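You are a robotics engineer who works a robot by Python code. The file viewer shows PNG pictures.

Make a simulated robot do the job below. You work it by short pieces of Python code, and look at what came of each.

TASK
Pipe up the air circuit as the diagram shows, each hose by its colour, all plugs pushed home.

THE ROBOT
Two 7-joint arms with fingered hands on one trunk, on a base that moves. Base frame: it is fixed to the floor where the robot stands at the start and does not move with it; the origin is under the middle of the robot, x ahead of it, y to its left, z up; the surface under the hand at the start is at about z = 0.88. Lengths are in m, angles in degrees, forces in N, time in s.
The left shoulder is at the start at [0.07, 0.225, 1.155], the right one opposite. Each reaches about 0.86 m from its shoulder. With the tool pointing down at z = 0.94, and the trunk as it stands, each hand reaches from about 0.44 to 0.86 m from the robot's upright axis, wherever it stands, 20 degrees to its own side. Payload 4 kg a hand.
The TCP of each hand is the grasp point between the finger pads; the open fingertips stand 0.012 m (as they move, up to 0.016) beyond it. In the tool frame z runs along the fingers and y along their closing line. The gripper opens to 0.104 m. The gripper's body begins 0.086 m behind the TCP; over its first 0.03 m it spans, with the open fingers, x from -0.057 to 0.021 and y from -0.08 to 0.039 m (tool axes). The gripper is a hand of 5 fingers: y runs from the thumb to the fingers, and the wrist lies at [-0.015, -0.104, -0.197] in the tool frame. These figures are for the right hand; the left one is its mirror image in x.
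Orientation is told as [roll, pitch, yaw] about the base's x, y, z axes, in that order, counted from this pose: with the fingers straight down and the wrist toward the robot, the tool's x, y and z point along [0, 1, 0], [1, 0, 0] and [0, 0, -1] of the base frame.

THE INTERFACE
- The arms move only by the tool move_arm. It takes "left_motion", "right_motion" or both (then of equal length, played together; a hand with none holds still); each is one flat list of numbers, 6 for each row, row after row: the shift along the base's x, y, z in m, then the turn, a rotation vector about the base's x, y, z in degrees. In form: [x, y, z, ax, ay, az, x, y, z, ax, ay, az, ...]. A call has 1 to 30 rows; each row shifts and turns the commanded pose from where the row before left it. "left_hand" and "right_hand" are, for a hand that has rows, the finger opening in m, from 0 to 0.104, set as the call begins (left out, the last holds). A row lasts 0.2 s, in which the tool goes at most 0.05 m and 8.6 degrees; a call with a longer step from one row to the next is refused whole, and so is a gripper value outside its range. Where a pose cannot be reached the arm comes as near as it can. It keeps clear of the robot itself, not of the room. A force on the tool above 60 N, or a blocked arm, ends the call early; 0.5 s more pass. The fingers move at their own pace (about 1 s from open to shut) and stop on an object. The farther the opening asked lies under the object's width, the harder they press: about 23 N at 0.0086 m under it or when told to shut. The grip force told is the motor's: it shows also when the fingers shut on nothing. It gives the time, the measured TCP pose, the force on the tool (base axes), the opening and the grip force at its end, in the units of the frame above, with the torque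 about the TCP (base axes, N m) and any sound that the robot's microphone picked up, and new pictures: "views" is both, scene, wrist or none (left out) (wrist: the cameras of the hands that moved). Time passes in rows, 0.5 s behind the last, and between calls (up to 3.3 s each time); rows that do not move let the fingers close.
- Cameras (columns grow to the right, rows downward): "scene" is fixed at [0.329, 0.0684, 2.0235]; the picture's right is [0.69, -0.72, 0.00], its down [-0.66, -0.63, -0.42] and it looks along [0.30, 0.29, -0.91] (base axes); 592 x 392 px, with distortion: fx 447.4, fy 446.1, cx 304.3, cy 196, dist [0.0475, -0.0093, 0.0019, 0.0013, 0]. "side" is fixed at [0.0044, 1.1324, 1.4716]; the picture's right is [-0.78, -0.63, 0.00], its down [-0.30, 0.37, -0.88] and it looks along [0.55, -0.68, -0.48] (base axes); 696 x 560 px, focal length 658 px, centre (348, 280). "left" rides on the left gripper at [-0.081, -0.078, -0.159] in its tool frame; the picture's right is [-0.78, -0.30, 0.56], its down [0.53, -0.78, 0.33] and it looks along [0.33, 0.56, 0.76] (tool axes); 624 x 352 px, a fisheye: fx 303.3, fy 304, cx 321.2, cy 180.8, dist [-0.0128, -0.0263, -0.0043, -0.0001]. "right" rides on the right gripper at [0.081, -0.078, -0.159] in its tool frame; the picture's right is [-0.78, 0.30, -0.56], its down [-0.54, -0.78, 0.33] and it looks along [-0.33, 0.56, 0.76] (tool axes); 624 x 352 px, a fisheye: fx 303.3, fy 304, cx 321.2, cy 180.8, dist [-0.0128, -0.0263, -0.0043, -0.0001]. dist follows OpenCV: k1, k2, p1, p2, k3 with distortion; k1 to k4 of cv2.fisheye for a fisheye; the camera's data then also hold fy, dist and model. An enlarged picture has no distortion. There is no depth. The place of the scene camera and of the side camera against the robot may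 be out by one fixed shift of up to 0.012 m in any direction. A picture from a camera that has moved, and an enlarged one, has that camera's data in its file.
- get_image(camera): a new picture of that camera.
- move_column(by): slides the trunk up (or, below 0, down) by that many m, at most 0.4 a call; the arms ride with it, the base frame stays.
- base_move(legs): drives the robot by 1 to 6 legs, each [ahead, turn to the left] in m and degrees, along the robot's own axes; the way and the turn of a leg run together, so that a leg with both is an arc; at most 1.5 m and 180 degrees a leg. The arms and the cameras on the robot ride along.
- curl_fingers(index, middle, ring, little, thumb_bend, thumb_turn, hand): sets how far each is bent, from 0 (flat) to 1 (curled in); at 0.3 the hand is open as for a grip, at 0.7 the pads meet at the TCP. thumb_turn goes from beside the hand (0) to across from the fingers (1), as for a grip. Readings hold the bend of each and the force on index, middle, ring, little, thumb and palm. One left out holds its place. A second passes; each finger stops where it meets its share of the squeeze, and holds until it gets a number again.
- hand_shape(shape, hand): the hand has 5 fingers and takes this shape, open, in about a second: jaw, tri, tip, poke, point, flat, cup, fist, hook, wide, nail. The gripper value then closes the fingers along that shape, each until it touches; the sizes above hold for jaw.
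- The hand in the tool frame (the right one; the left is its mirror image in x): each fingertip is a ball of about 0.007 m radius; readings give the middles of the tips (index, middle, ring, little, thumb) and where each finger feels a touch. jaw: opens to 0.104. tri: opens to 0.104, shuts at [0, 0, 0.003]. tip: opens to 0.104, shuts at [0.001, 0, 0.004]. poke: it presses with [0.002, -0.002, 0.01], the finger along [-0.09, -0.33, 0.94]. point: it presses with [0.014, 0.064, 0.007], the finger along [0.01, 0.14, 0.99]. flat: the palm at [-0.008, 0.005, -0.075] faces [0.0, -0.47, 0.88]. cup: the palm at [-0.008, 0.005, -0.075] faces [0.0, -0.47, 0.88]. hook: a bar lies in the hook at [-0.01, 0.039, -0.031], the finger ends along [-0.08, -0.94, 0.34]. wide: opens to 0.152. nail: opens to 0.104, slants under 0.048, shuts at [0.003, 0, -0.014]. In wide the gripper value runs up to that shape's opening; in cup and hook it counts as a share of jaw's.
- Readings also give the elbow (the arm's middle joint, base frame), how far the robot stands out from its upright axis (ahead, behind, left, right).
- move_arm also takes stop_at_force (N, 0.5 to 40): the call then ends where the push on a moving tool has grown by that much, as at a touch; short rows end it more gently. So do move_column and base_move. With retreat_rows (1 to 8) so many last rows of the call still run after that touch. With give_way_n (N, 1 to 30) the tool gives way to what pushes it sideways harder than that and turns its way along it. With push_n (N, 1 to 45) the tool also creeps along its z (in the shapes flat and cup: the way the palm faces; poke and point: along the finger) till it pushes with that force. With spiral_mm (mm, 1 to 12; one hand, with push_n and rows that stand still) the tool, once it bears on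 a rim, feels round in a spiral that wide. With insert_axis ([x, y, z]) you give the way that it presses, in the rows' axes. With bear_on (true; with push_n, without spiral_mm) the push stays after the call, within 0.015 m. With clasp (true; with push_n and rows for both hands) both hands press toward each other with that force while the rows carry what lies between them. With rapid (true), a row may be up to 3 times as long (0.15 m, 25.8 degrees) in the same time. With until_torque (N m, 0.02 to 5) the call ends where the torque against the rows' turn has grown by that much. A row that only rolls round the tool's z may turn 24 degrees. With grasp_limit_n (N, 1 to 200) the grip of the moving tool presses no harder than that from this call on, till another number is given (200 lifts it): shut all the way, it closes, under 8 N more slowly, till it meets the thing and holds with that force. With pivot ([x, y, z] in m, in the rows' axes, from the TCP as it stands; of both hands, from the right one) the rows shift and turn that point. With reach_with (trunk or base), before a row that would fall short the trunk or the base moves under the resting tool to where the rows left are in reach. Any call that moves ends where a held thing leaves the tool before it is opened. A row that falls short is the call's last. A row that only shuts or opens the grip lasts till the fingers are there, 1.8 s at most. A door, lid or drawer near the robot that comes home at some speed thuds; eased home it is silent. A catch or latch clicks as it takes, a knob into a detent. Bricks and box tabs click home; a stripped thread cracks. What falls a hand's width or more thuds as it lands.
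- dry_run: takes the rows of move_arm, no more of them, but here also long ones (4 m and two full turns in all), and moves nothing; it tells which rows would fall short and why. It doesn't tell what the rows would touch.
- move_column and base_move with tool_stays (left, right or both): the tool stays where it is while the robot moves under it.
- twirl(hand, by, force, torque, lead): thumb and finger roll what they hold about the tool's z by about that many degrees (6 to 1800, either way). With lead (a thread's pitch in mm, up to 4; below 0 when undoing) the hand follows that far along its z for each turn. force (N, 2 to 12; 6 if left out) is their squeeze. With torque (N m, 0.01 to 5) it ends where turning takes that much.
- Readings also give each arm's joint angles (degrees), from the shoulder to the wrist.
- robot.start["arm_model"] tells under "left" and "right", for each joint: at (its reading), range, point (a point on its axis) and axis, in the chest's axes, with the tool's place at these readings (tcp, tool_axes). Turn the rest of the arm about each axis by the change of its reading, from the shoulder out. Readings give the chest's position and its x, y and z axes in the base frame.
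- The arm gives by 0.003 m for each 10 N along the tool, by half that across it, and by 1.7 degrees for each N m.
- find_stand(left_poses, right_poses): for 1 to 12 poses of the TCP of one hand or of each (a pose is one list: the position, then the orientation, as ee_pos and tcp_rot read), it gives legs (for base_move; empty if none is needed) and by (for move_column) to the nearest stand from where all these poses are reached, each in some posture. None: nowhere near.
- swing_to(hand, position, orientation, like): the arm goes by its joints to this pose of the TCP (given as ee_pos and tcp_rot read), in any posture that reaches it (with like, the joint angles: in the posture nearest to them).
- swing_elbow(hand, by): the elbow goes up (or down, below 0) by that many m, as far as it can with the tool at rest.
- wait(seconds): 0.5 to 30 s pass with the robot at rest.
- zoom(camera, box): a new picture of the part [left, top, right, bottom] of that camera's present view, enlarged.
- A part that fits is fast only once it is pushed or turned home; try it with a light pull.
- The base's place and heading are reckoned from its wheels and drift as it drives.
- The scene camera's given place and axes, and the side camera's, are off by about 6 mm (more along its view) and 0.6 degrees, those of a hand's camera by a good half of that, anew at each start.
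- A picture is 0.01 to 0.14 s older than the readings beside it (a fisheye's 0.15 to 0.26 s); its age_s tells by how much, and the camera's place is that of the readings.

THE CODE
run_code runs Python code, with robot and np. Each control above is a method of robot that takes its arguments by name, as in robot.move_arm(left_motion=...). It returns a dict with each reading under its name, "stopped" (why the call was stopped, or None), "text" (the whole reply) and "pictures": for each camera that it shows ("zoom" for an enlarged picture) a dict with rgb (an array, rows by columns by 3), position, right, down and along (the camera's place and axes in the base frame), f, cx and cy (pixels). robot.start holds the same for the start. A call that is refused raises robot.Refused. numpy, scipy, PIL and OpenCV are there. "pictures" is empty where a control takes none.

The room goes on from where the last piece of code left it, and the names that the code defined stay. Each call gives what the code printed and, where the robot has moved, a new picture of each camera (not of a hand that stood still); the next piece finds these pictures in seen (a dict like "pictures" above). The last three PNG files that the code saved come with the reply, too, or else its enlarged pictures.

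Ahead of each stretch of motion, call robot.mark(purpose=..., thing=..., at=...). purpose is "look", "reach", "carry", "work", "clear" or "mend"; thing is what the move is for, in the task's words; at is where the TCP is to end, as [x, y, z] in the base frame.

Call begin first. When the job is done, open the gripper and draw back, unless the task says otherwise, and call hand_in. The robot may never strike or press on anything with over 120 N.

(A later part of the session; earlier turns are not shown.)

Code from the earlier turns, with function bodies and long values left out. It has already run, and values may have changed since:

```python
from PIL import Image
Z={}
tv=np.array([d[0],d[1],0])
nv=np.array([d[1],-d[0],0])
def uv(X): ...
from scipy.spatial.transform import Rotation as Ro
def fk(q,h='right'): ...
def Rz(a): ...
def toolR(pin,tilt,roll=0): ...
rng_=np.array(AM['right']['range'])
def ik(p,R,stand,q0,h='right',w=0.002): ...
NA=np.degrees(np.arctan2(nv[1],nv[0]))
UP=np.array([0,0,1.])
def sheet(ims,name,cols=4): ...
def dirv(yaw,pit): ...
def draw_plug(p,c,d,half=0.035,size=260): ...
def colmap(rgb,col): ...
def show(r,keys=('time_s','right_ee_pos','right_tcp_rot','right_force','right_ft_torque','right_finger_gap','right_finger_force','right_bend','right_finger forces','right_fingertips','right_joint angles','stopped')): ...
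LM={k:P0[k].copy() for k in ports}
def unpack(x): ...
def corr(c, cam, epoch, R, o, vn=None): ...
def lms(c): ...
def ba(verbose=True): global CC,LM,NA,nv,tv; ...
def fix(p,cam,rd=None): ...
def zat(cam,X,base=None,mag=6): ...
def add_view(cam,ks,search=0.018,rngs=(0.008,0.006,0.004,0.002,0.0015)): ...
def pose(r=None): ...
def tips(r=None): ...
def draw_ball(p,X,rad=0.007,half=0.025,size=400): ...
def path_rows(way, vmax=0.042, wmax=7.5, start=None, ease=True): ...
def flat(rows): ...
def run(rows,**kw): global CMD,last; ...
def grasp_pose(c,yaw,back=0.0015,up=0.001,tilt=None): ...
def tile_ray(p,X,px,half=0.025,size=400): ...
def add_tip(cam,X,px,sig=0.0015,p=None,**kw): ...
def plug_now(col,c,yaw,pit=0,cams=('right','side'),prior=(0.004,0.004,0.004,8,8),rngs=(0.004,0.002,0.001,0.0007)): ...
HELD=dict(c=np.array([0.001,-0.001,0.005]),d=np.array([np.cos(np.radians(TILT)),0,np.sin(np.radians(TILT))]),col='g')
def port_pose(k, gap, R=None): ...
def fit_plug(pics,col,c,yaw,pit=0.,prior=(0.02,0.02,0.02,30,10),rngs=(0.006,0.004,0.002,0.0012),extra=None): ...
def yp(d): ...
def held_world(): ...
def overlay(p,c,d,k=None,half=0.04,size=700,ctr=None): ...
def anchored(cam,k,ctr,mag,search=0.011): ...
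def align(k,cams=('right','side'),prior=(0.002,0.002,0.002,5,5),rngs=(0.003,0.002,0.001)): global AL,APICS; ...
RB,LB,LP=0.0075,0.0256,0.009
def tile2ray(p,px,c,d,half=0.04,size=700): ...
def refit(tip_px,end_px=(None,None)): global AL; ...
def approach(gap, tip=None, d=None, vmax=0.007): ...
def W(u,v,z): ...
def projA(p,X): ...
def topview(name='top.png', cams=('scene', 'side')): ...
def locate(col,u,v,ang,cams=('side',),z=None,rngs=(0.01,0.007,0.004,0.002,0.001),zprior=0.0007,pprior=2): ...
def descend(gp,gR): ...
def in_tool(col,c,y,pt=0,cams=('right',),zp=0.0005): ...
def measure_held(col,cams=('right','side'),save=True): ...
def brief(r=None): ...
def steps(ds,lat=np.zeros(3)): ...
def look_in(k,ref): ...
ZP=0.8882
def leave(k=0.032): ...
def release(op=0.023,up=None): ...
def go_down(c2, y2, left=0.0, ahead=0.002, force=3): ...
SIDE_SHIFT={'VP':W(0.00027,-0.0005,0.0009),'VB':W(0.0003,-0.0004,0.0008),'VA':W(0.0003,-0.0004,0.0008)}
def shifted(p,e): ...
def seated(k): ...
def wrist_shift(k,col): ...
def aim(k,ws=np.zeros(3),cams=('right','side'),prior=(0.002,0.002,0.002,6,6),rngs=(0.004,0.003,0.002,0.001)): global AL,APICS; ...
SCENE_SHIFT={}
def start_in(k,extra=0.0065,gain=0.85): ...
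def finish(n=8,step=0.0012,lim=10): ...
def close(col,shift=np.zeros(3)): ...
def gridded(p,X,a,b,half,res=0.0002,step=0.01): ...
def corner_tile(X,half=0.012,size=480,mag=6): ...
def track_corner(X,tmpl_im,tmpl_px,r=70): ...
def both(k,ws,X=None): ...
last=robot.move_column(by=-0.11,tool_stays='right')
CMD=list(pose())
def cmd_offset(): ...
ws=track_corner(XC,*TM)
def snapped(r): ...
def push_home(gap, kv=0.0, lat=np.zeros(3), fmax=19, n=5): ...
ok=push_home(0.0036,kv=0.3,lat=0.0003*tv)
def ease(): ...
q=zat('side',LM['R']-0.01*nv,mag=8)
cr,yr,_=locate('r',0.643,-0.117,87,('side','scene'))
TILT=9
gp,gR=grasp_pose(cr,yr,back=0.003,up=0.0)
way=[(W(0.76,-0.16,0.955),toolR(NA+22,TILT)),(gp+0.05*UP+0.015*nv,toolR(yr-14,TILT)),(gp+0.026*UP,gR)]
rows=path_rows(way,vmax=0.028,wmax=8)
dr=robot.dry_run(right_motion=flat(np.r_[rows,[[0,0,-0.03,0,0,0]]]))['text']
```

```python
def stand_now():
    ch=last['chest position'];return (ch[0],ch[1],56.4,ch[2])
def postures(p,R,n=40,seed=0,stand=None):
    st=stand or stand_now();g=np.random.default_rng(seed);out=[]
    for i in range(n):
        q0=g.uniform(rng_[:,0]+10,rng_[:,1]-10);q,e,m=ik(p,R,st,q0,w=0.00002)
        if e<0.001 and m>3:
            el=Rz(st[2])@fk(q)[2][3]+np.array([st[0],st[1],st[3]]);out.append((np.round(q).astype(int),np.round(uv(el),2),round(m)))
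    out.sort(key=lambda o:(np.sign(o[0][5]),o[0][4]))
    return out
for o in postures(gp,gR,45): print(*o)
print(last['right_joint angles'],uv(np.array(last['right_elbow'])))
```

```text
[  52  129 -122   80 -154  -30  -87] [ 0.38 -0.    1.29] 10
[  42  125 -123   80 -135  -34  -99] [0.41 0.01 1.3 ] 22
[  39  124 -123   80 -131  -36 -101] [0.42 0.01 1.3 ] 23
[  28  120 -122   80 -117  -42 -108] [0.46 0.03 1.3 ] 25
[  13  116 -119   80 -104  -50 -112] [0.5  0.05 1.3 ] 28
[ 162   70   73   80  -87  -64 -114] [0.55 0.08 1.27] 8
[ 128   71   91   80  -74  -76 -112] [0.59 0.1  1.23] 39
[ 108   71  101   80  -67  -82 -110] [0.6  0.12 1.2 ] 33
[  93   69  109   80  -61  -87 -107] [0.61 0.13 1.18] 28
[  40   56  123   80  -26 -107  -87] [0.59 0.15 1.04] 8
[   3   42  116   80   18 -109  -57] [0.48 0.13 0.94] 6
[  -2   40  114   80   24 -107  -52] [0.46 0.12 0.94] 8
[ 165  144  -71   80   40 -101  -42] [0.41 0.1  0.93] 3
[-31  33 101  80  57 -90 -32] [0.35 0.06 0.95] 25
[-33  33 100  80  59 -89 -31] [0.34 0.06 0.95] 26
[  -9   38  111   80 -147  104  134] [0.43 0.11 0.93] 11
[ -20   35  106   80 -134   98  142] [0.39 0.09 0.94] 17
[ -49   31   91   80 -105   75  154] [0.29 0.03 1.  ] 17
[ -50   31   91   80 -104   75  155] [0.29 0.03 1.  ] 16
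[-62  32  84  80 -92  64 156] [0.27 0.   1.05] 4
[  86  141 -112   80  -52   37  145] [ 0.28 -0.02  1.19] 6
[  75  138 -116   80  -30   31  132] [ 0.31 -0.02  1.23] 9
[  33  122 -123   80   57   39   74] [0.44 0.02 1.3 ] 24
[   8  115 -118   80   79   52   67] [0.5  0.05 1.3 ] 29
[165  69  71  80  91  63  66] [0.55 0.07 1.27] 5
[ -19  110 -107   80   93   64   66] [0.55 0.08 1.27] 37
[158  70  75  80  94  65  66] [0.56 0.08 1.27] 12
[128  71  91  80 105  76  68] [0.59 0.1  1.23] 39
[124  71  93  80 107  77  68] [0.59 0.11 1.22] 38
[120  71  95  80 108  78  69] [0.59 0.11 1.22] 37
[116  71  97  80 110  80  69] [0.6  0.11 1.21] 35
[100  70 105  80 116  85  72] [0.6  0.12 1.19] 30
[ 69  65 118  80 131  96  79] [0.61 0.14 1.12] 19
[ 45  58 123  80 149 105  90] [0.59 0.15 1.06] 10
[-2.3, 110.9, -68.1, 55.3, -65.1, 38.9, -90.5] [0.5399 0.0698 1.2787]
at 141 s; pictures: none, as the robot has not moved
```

```python
HELD.update(c=np.array([0.0046,-0.001,-0.0152]),d=np.array([np.cos(np.radians(TILT)),0,np.sin(np.radians(TILT))]))
pp,pR=port_pose('IN',0.012)
def short(t):
    l=t.split('\n')[0];return 'OK' if 'every row' in l else l[28:135]
for roll in [-20,-10,0,10,20]:
  for tl in [-5,9,25]:
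    way=[(W(0.76,-0.16,0.965),toolR(NA+25,tl,roll)),(gp+0.06*UP+0.02*nv,toolR(yr-22,(tl+TILT)/2,roll/2)),(gp+0.026*UP,gR)]
    rows=np.r_[path_rows(way,vmax=0.04,wmax=8),[[0,0,-0.028,0,0,0]]]
    print(roll,tl,len(rows),short(robot.dry_run(right_motion=flat(rows))['text']))
```

```text
-20 -5 15 OK
-20 9 15 OK
-20 25 15 OK
-10 -5 14 OK
-10 9 14 OK
-10 25 14 OK
0 -5 14  row 11, 12, 13 (row 11: joint 2, 7 at its end (1 is at the shoulder); short by 0.011 m and 7.0 degrees; an
0 9 13  row 10, 11, 12 (row 10: joint 2, 7 at its end (1 is at the shoulder); short by 0.011 m and 8.0 degrees; an
0 25 14  row 10, 11, 12, 13 (row 10: joint 2, 7 at its end (1 is at the shoulder); short by 0.007 m and 6.0 degrees
10 -5 14  row 11, 12, 13 (row 11: joint 7 at its end (1 is at the shoulder); short by 0.012 m and 8.0 degrees; anoth
10 9 14  row 10, 11, 12, 13 (row 10: joint 7 at its end (1 is at the shoulder); short by 0.005 m and 3.0 degrees; a
10 25 15  row 11, 12, 13, 14 (row 11: joint 2, 7 at its end (1 is at the shoulder); short by 0.012 m and 7.0 degrees
20 -5 15  row 12, 13, 14 (row 12: joint 7 at its end (1 is at the shoulder); short by 0.012 m and 9.0 degrees; anoth
20 9 15  row 11, 12, 13, 14 (row 11: joint 7 at its end (1 is at the shoulder); short by 0.005 m and 4.0 degrees; a
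20 25 15  row 11, 12, 13, 14, 15 (row 11: joint 7 at its end (1 is at the shoulder); short by 0.011 m and 8.0 degree
at 141 s; pictures: scene, side
```

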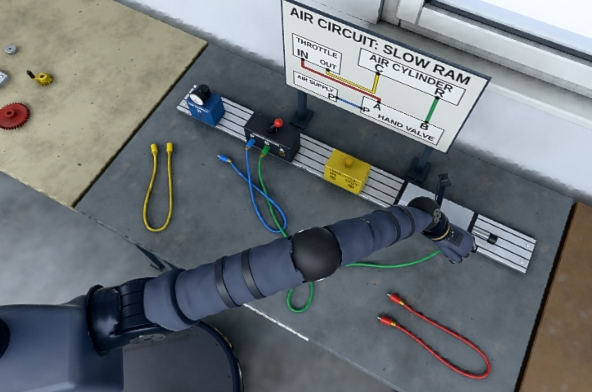

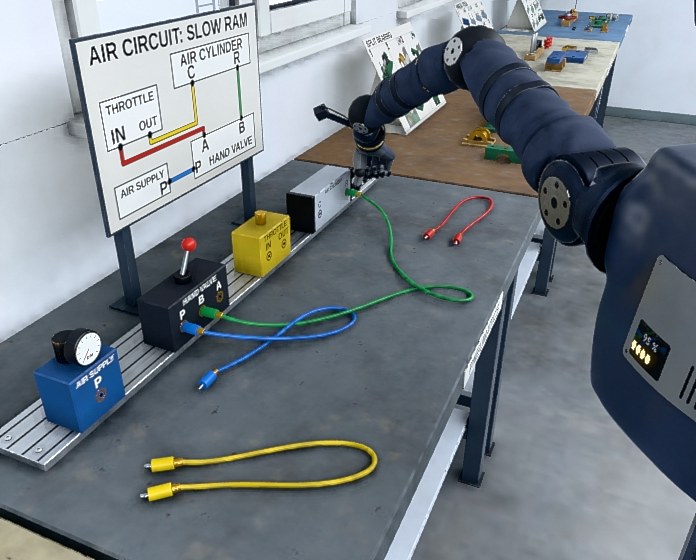

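```python
wayA=[(W(0.76,-0.16,0.965),toolR(NA+25,TILT,-14)),(gp+0.06*UP+0.02*nv,toolR(yr-22,TILT,-7)),(gp+0.026*UP,gR)]
rowsA=np.r_[path_rows(wayA,vmax=0.04,wmax=8),[[0,0,-0.028,0,0,0]]];g0=(gp-0.002*UP,gR)
def wayB(g0,roll,yr):
    return [(g0[0]+0.035*UP+0.01*tv,toolR(yr-4,TILT,roll/3)),(W(0.70,-0.01,0.94),toolR(NA+62,TILT,roll)),(W(0.76,0.12,0.935),toolR(NA+25,TILT,roll/2)),(pp-0.02*nv+0.002*UP,toolR(NA+4,TILT)),(pp,pR)]
for roll in [-20,-10,0,10]:
    rowsB=path_rows(wayB(g0,roll,yr),vmax=0.04,wmax=8.3,start=g0,ease=False)
    print(roll,len(rowsA)+len(rowsB),short(robot.dry_run(right_motion=flat(np.r_[rowsA,rowsB]))['text']))
```

```text
-20 26 OK
-10 26 OK
0 26 OK
10 26 OK
at 141 s; pictures: scene, side
```

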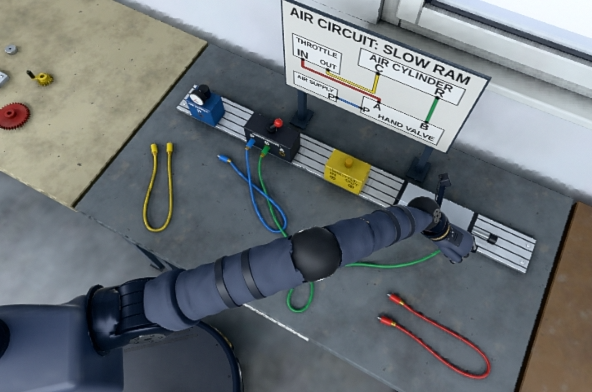

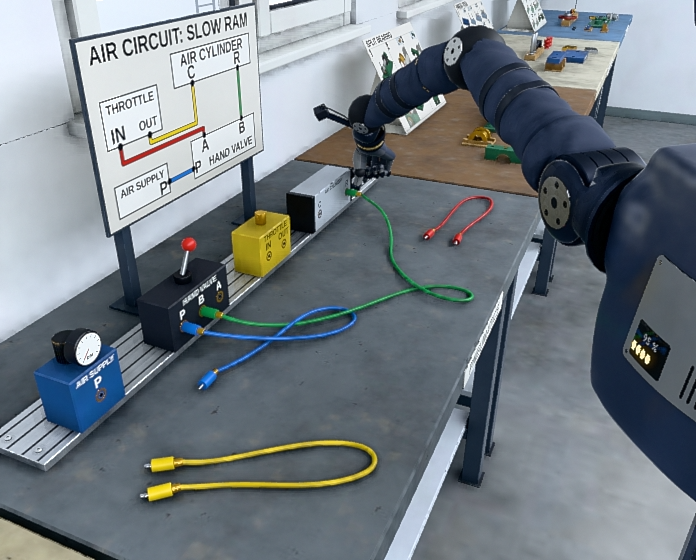

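```python
robot.mark(purpose='reach',thing='red hose plug',at=flat(gp))
run(rowsA[:-1]);show(last)
c2,y2=in_tool('r',cr,yr,cams=('right',))
```

```text
time_s: 144.3
right_ee_pos: [0.6511, 0.0651, 0.898]
right_tcp_rot: [8.7, 0.0, 11.1]
right_force: [-0.1, -0.9, 0.5]
right_ft_torque: [0.02, -0.02, 0.01]
right_finger_gap: 0.0248
right_finger_force: 0.0
right_bend: [0.71, 0.93, 0.95, 0.96, 0.5, 1.0]
right_finger forces: [0.0, 0.0, 0.0, 0.1, 0.1, 0.1]
right_fingertips: [[0.0023, 0.0204, -0.0136], [-0.0089, -0.0034, -0.0479], [-0.0249, -0.007, -0.0557], [-0.0371, -0.0092, -0.0624], [0.003, -0.0201, -0.0145]]
right_joint angles: [-42.2, 111.3, -98.1, 81.8, -78.2, -75.6, -111.4]
right_elbow: [0.5291, 0.2635, 1.2546]
right joints allow a turn about the tool's z of: [70.0, -80.0]
robot x, y, heading: [0.0032, 0.4514, 56.5]
chest position: [0.0053, 0.4514, 1.1766]
plug from tip middle (ahead,left,up) mm [  6.6  -1.2 -24.4] yaw vs hand 1.0 fit 0.04 73
at 144 s; pictures: scene, right, side, plug.png
```

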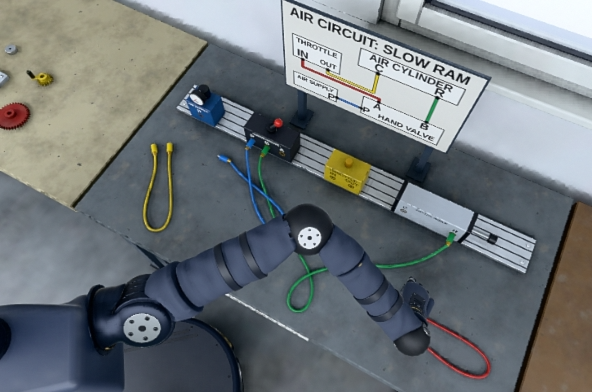

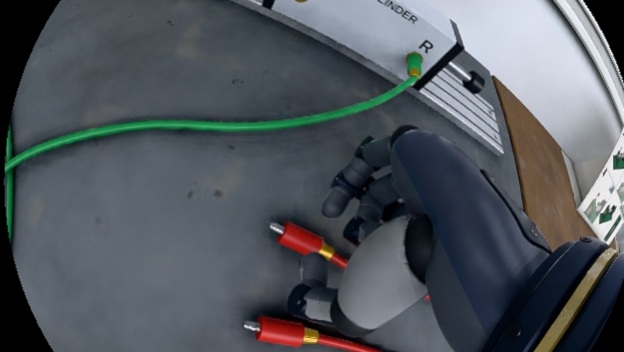

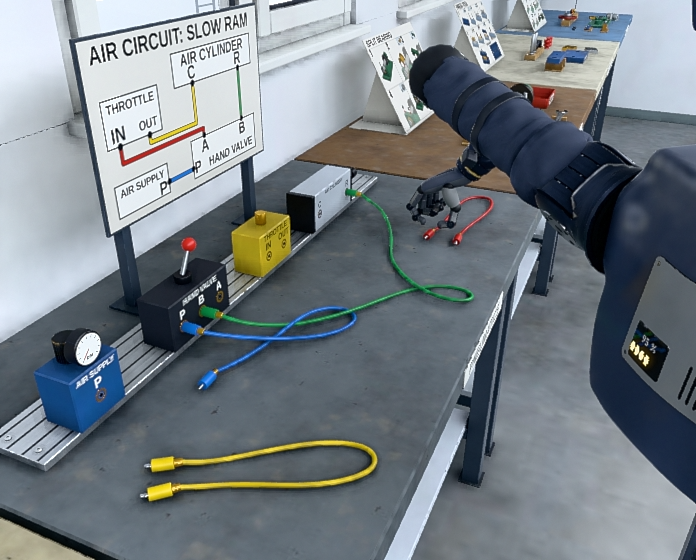

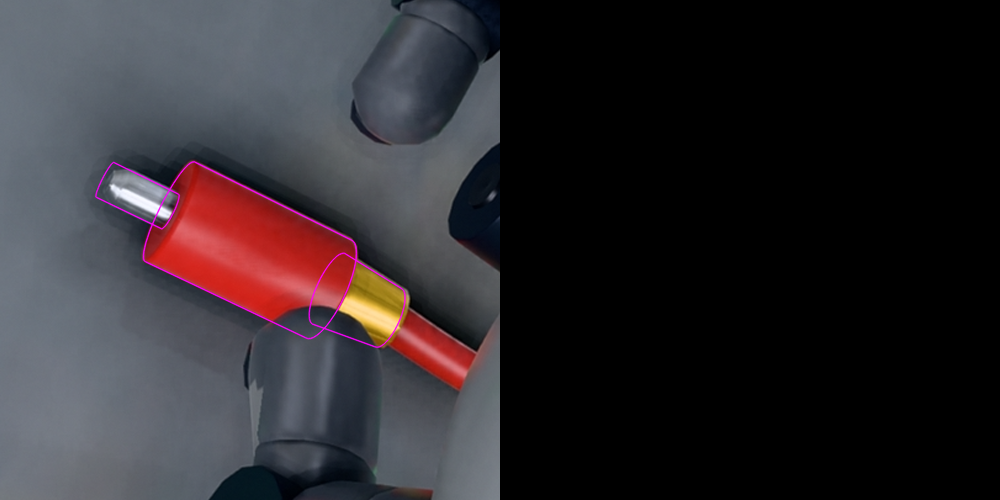

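```python
def go_down(c2,y2,left=0.0,ahead=0.0025,force=3,extra=0.003):
    a,b=tips();m=(a+b)/2;d=dirv(y2,0);s=np.cross(UP,d)
    dl=c2-ahead*d-left*s-m;h=dl[2]-extra;dl[2]=0
    n=int(np.ceil(-(h+0.006)/0.005));rows=np.zeros((n+3,6));rows[:n,2]=(h+0.006)/n;rows[n:,2]=-0.002;rows[0,:3]+=dl*0.6;rows[1,:3]+=dl*0.4
    run(rows,stop_at_force=force);brief()
go_down(c2,y2,left=0.001)
c2,y2=in_tool('r',c2,y2,cams=('right',))
```

```text
t 146.7 uv [ 645.6 -115.5  873.1] F uvz [ 0.8 -0.4  0.8] gap 0.0248 grip 0.1 ff [0.0, 0.1, 0.0, 0.0, 0.5, 0.0]
   tips [  3.   20.2 -14.1] [  1.5 -19.5 -15.3] touch [None, None, None, None, [-0.0029, -0.023, -0.0075]] | stopped: stopped in row 8 (right hand): the force on the tool changed by as much as was asked; the commanded pose now lies on the row's line, as far along as the tool got
plug from tip middle (ahead,left,up) mm [2.6 1.2 0.2] yaw vs hand 0.3 fit 0.19 78
at 147 s; pictures: scene, right, side, plug.png
```

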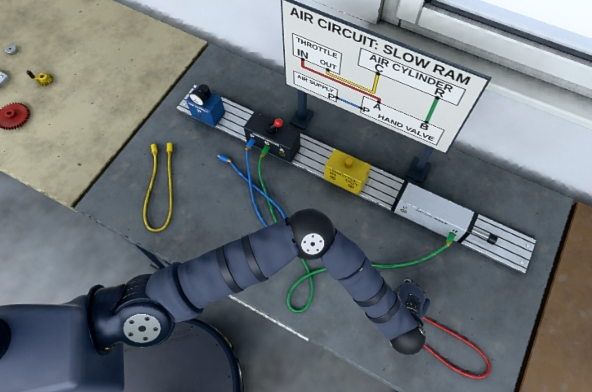

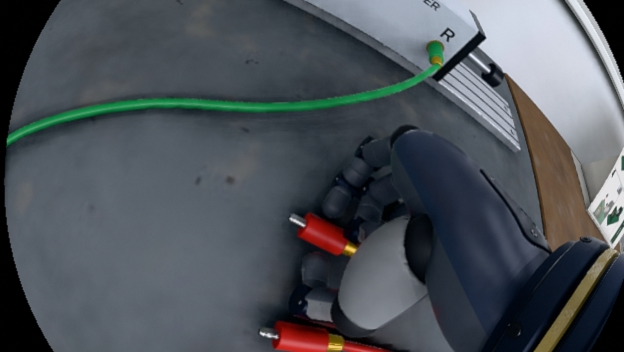

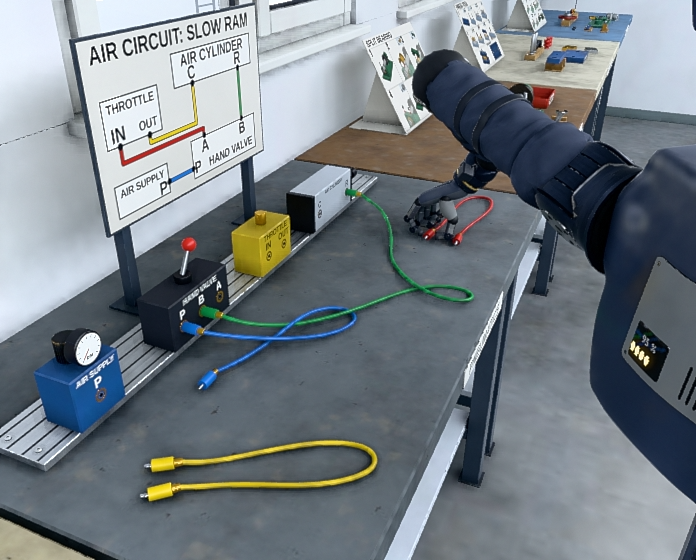

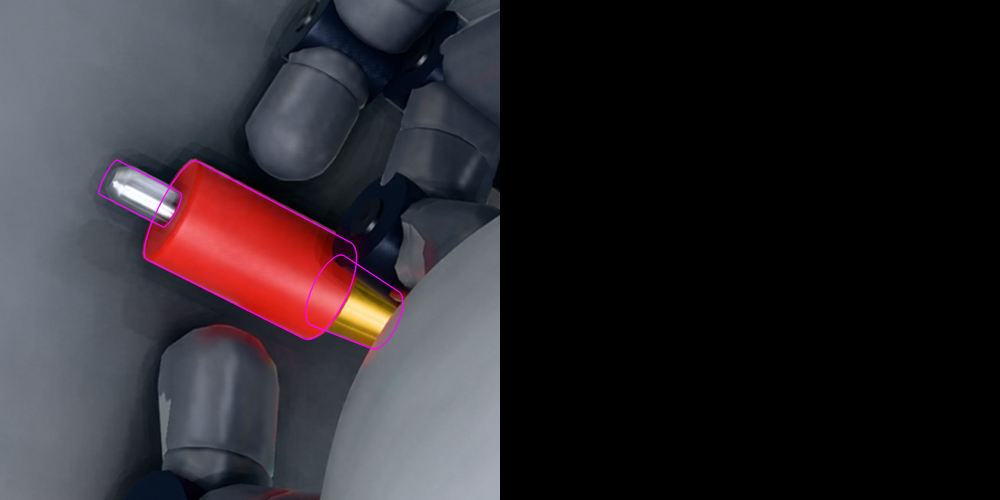

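```python
ims=[]
for k,zc,zs in [('IN','c_thr','s_tc'),('VA','c_sv','s_sv'),('SP','c_sv','s_sv'),('C','c_cyl','s_tc')]:
    ims.append(gridded(shifted(fix(Z[zs],'side'),SIDE_SHIFT[k]),LM[k]+0.01*UP,-tv,-UP,0.05,0.00022))
for k,zc,zs in [('IN','c_thr','s_tc'),('VA','c_sv','s_sv'),('SP','c_sv','s_sv'),('C','c_cyl','s_tc')]:
    ims.append(gridded(shifted(fix(Z[zc],'scene'),SCENE_SHIFT[k]),LM[k]+0.01*UP,-tv,-UP,0.05,0.00022))
sheet(ims,'face.png',4)
```

```text
at 147 s; pictures: face.png
```

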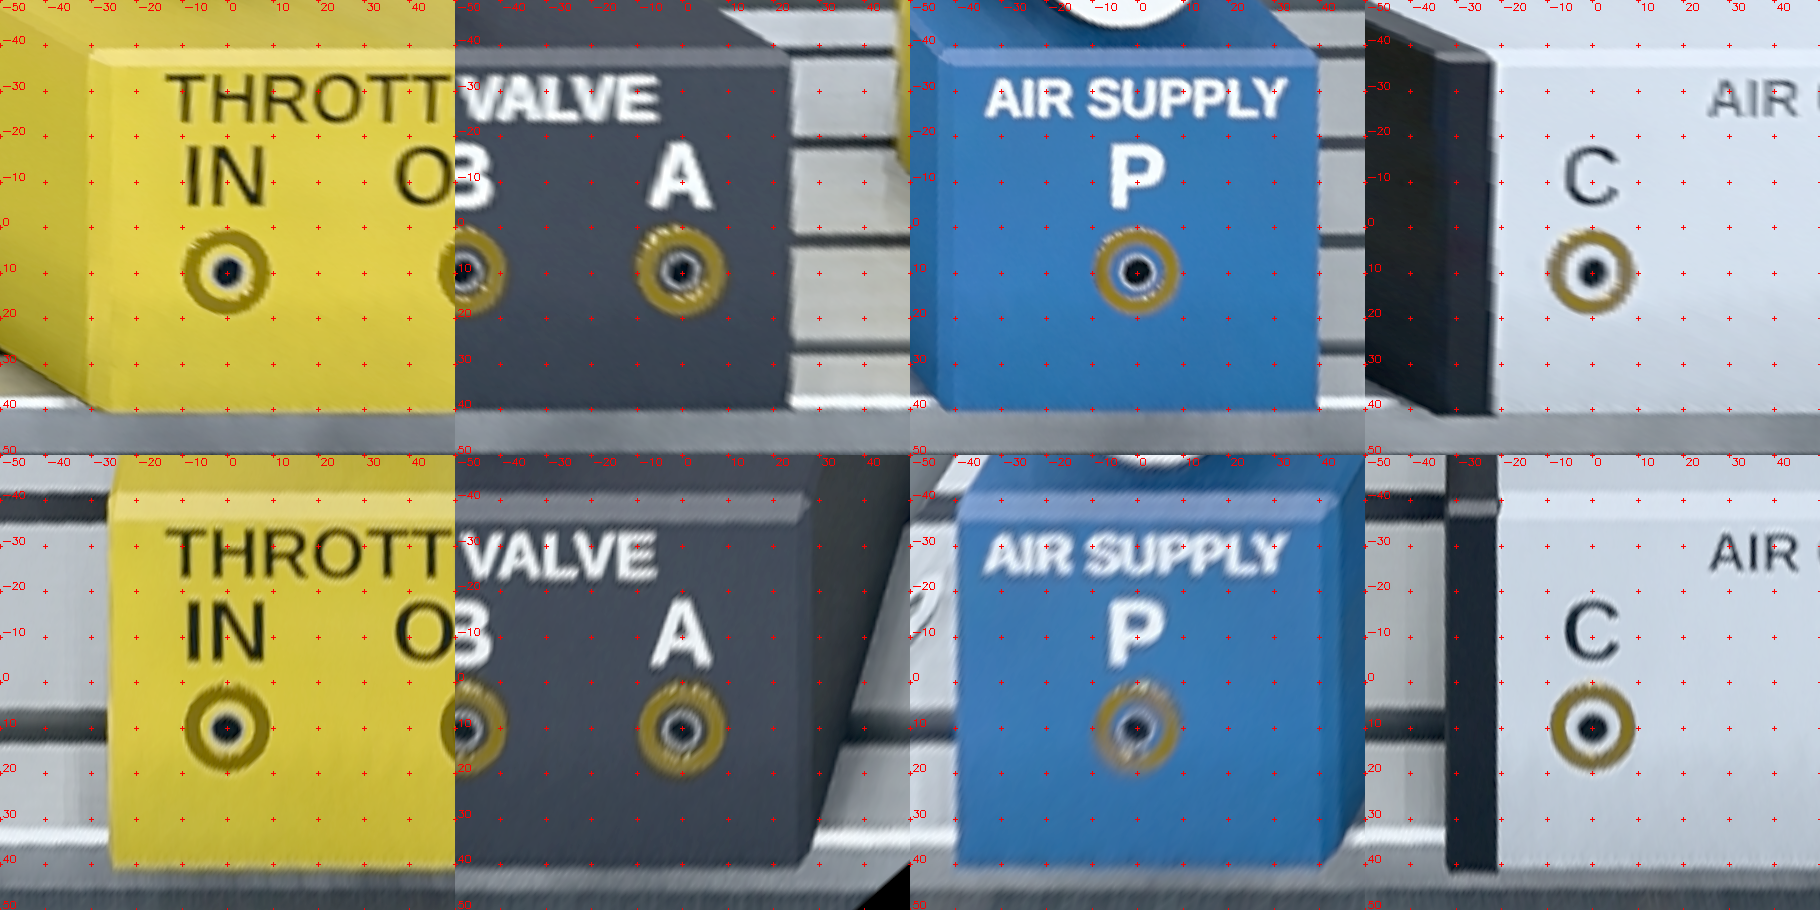

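```python
CORN={'IN':LM['IN']+W(0.0023,0.0253,0.0477),'OUT':LM['OUT']+W(0.0023,-0.0253,0.0477),'VA':LM['VA']+W(0.0023,-0.025,0.0477),'SP':LM['SP']+W(0.0023,-0.0398,0.0477),'SPL':LM['SP']+W(0.0023,0.0398,0.0477),'C':LM['C']+W(0.0023,0.021,0.0475)}
close('r',-0.0008*UP)
pp,pR=port_pose('IN',0.012)
way=wayB(CMD,-5,y2)
rows=path_rows(way,vmax=0.022,wmax=7);print(len(rows))
dr=robot.dry_run(right_motion=flat(np.r_[rows,[np.r_[0.028*nv,0,0,0]]]))['text'];print(short(dr))
if 'every row is in reach' in dr and last['right_finger_force']>20:
    robot.mark(purpose='carry',thing='red hose plug to throttle port IN',at=flat(port_pose('IN',-LP)[0]))
    ROWS=rows;run(ROWS[:-5]);brief();print(last['right_joint angles'])
    topview()
```

```text
t 148.7 uv [ 645.7 -114.8  871.4] F uvz [-0.2  0.1  0.3] gap 0.0089 grip 22.7 ff [21.4, 0.0, 0.0, 0.1, 20.6, 0.1]
   tips [  2.7  10.  -13.7] [  3.4 -13.1 -16.4] touch [[0.0028, 0.0076, -0.0142], None, None, None, [0.0031, -0.0077, -0.0165]] | stopped: None
held {'c': array([ 0.003 ,  0.001 , -0.0156]), 'd': array([ 0.9868, -0.0337,  0.1582]), 'col': 'r'} pitch -0.4 fit 0.14 70
20
OK
t 155.5 uv [766.5 125.9 932. ] F uvz [ 0.  -0.9  0.1] gap 0.0081 grip 23.1 ff [21.2, 0.0, 0.0, 0.0, 21.2, 0.0]
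   tips [  2.7  10.  -13.7] [  1.5 -13.6 -16. ] touch [[0.0026, 0.006, -0.0141], None, None, None, [0.0021, -0.0082, -0.0152]] | stopped: None
[65.0, 110.7, -83.2, 117.6, -129.2, 83.6, -53.7]
at 156 s; pictures: scene, right, side, held.png, top.png
```

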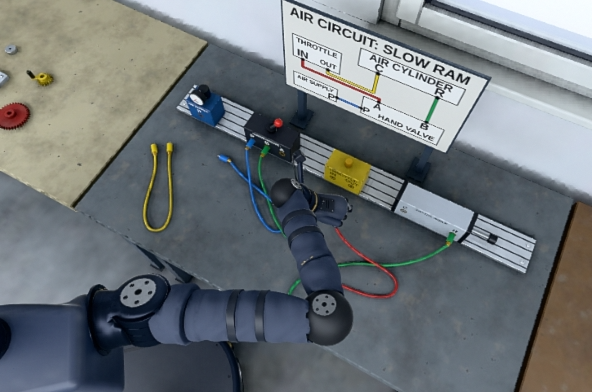

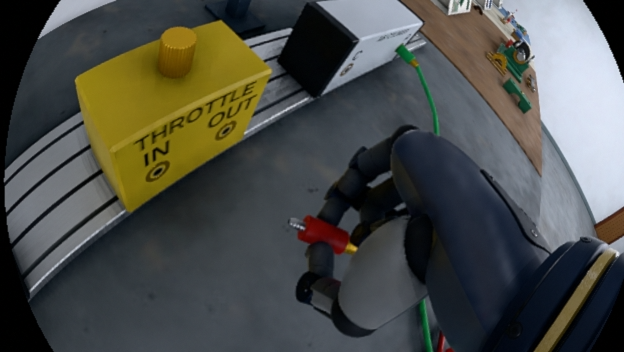

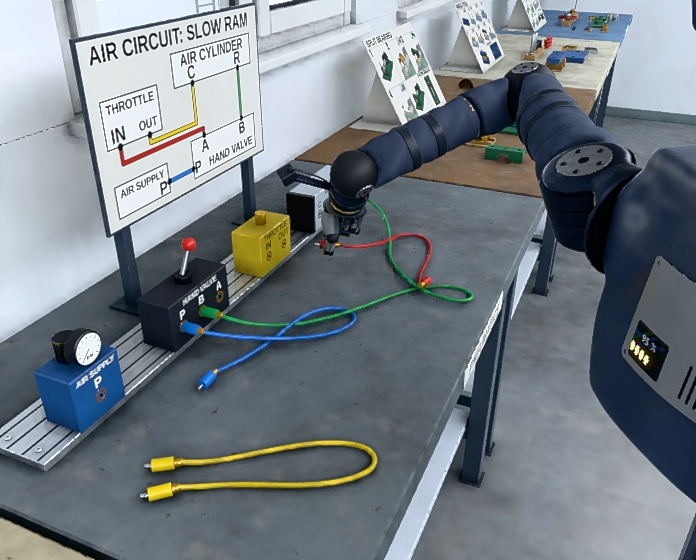

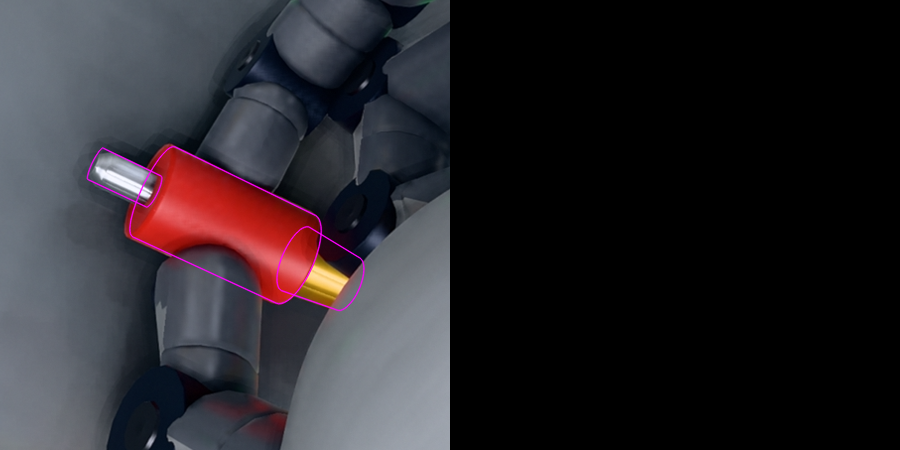

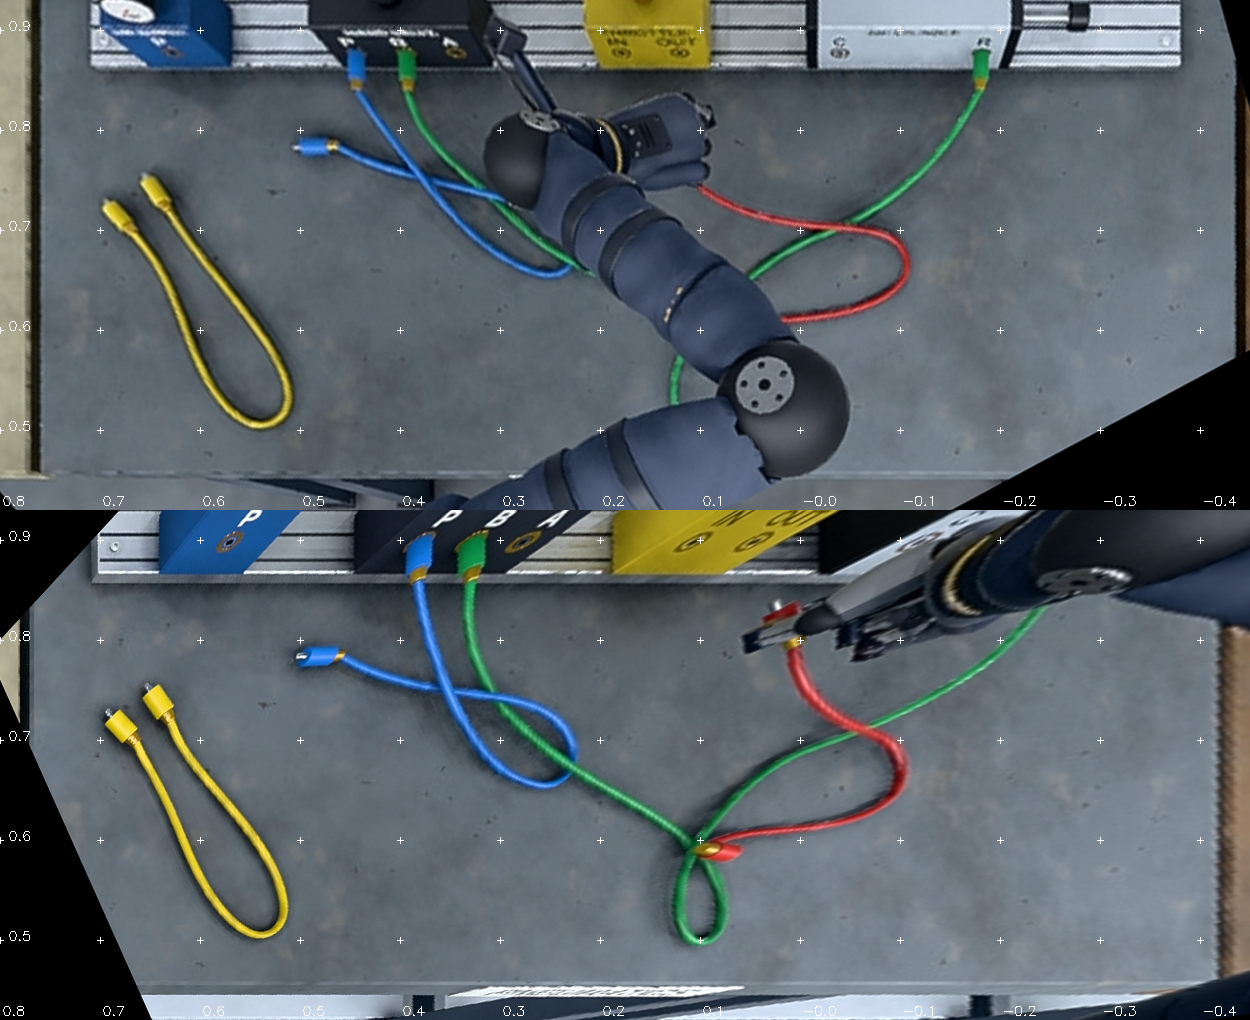

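```python
q=zat('side',W(0.59,0.085,ZP),mag=7);Image.fromarray(q['rgb']).save('s.png')
q=zat('right',W(0.61,0.085,ZP),mag=4)
if q is not None: Image.fromarray(q['rgb']).save('r.png')
```

```text
at 160 s; pictures: s.png, r.png
```

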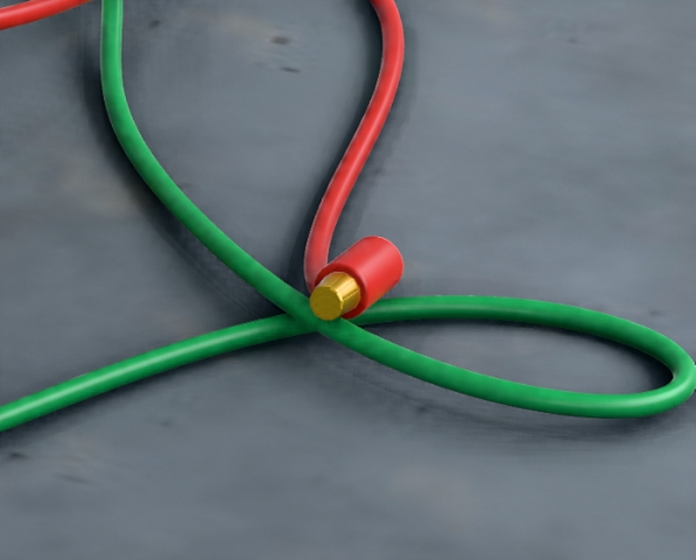

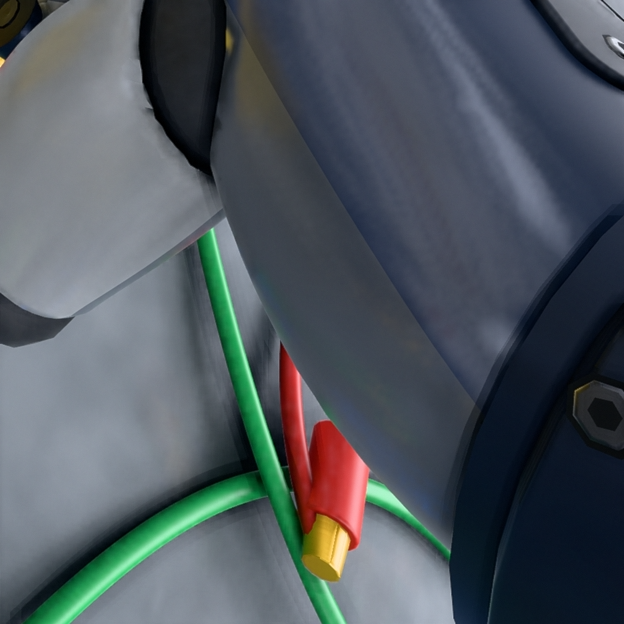

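```python
run(ROWS[-5:]);brief();print(last['right_joint angles'],last['right_tcp_rot'])
im,sh=corner_tile(CORN['OUT']);im2,sh2=corner_tile(CORN['IN']);sheet([im,im2],'corner.png',2)
aim('IN',prior=(0.003,0.003,0.003,6,6))
```

```text
t 165.0 uv [824.5 172.  911.2] F uvz [ 0.4 -0.8  0. ] gap 0.0081 grip 22.8 ff [20.2, 0.0, 0.1, 0.0, 20.4, 0.0]
   tips [  5.4   9.9 -14.3] [  3.6 -12.9 -14.4] touch [[0.0036, 0.0058, -0.0138], None, None, None, [0.0037, -0.0089, -0.0148]] | stopped: None
[65.8, 88.8, -78.1, 95.7, -121.7, 101.0, -37.4] [9.4, 0.2, -75.8]
tip-port [-10.4   1.6   2.9] yaw 3.2 pitch 7.5 fit 0.14 104 vs model [1.6 0.7 0.1]
at 167 s; pictures: scene, right, side, corner.png, plug.png
```

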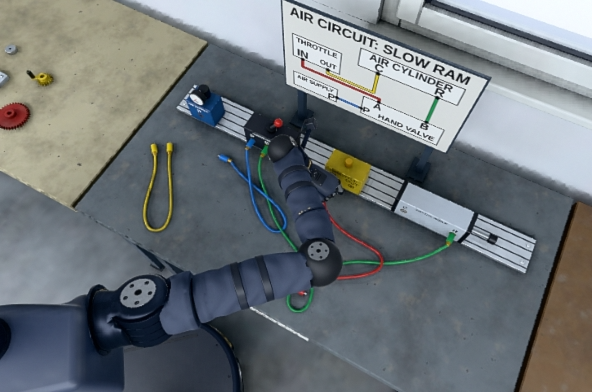

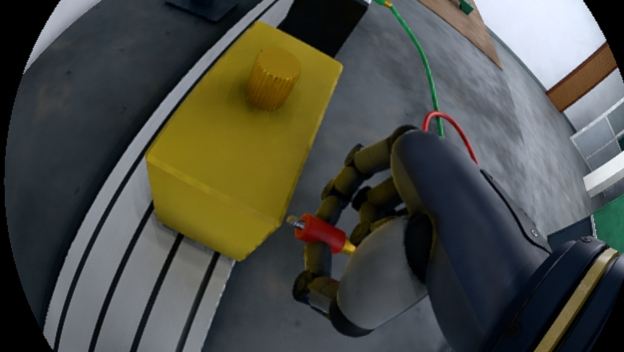

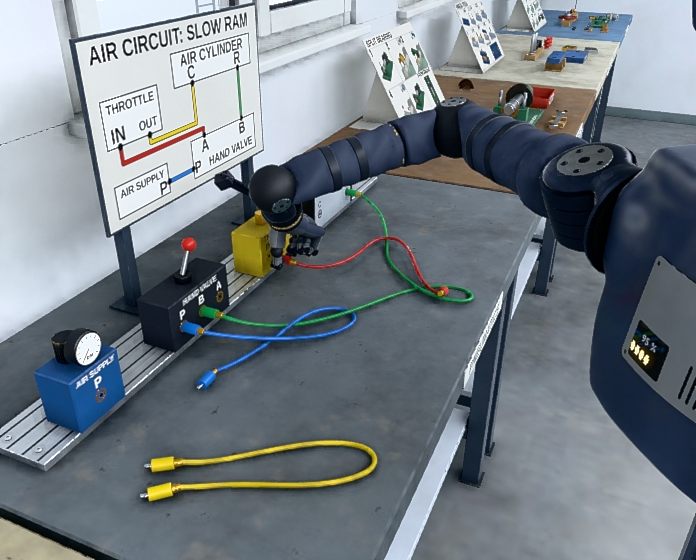

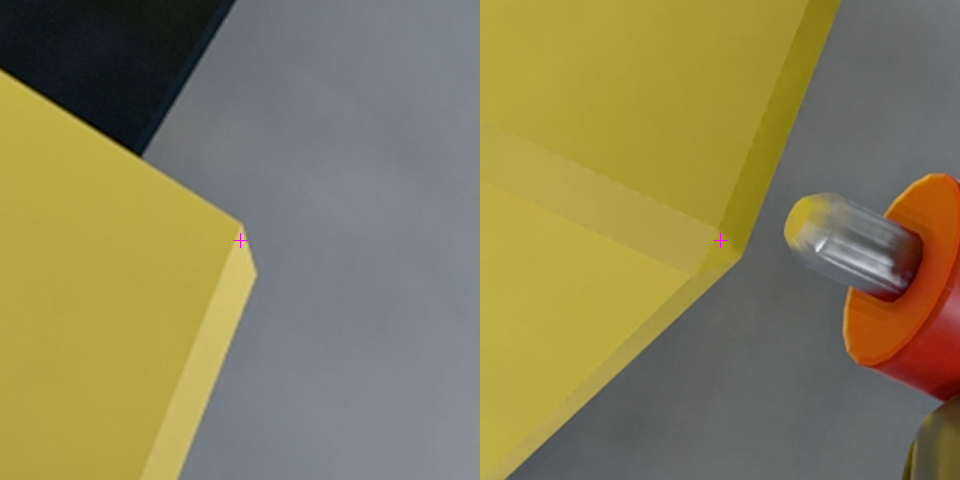

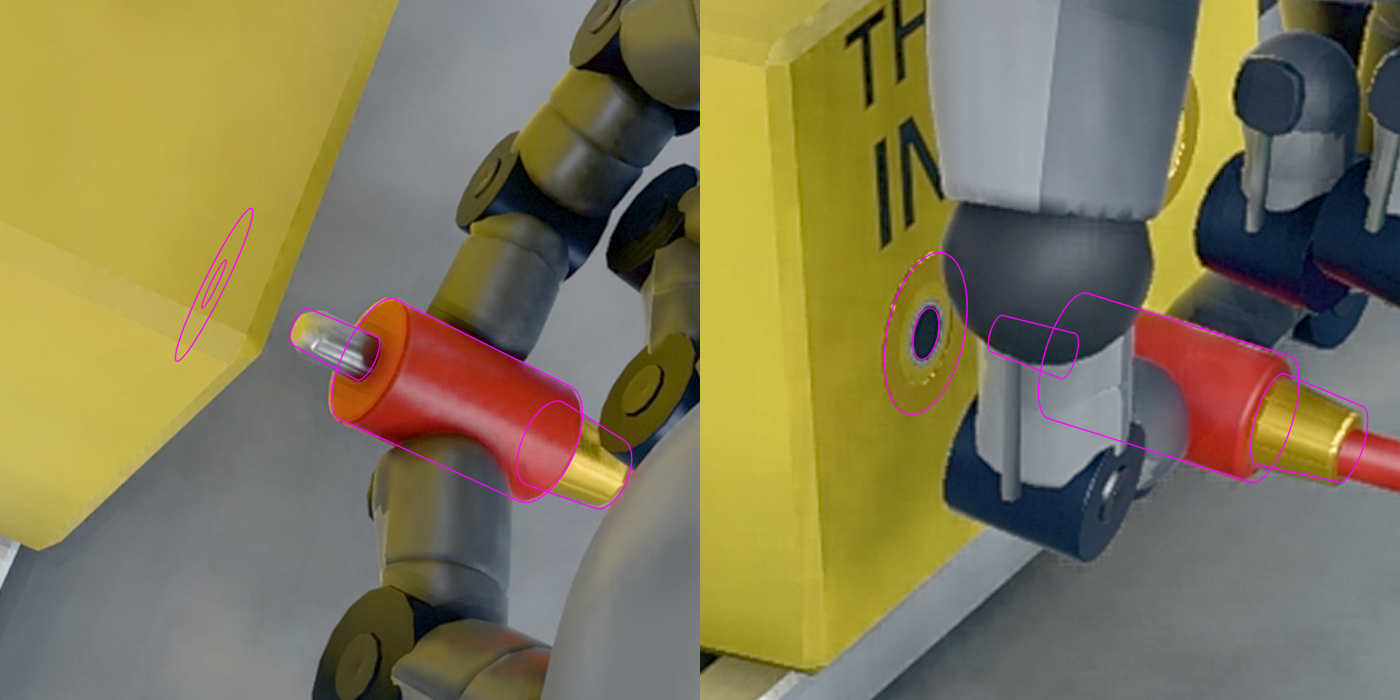

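```python
ws=sh2((239,228));TM=(im,(241,223))
aim('IN',ws,prior=(0.003,0.003,0.003,6,6))
robot.mark(purpose='work',thing='red hose plug into throttle port IN',at=flat(port_pose('IN',-LP)[0]))
def approach2(gap,keep_pitch=0.0,keep_yaw=0.0,vmax=0.005):
    tip,d,k=AL['tip'],AL['d'],AL['k'];p,R=pose();HELD['d']=R.T@d;HELD['c']=R.T@(tip-d*(LB/2+LP)-p)
    dt=dirv(NA+keep_yaw,keep_pitch);ax=np.cross(d,dt);Q=Ro.from_rotvec(ax).as_matrix();tR=Q@R
    tp=LM[k]-gap*nv-dt*(LB/2+LP)-tR@HELD['c']
    return run(path_rows([(tp,tR)],vmax=vmax,wmax=3,start=(p,R),ease=False))
approach2(0.004,keep_pitch=2.0);brief()
ws=track_corner(CORN['OUT'],*TM);aim('IN',ws,prior=(0.003,0.003,0.003,6,6))
```

```text
wrist shift [-0.3  0.5 -0.2]
tip-port [-10.1   2.5   3.1] yaw 3.7 pitch 6.8 fit 0.12 103 vs model [1.9 1.5 0.5]
t 171.5 uv [829.  172.2 910.2] F uvz [ 0.  -0.3 -1.2] gap 0.008 grip 22.9 ff [21.7, 0.0, 0.1, 0.0, 20.5, 0.1]
   tips [  5.4   9.9 -14.3] [  2.9 -12.9 -16.5] touch [[0.0049, 0.0062, -0.0137], None, None, None, [0.0031, -0.0075, -0.0152]] | stopped: None
corner match 0.96 (230, 228)
wrist shift [-0.7  0.2 -0.1]
tip-port [-4.   1.8  1.5] yaw 1.7 pitch 4.1 fit 0.09 86 vs model [0.2 0.  0.6]
at 173 s; pictures: scene, right, side, corner.png, plug.png
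```

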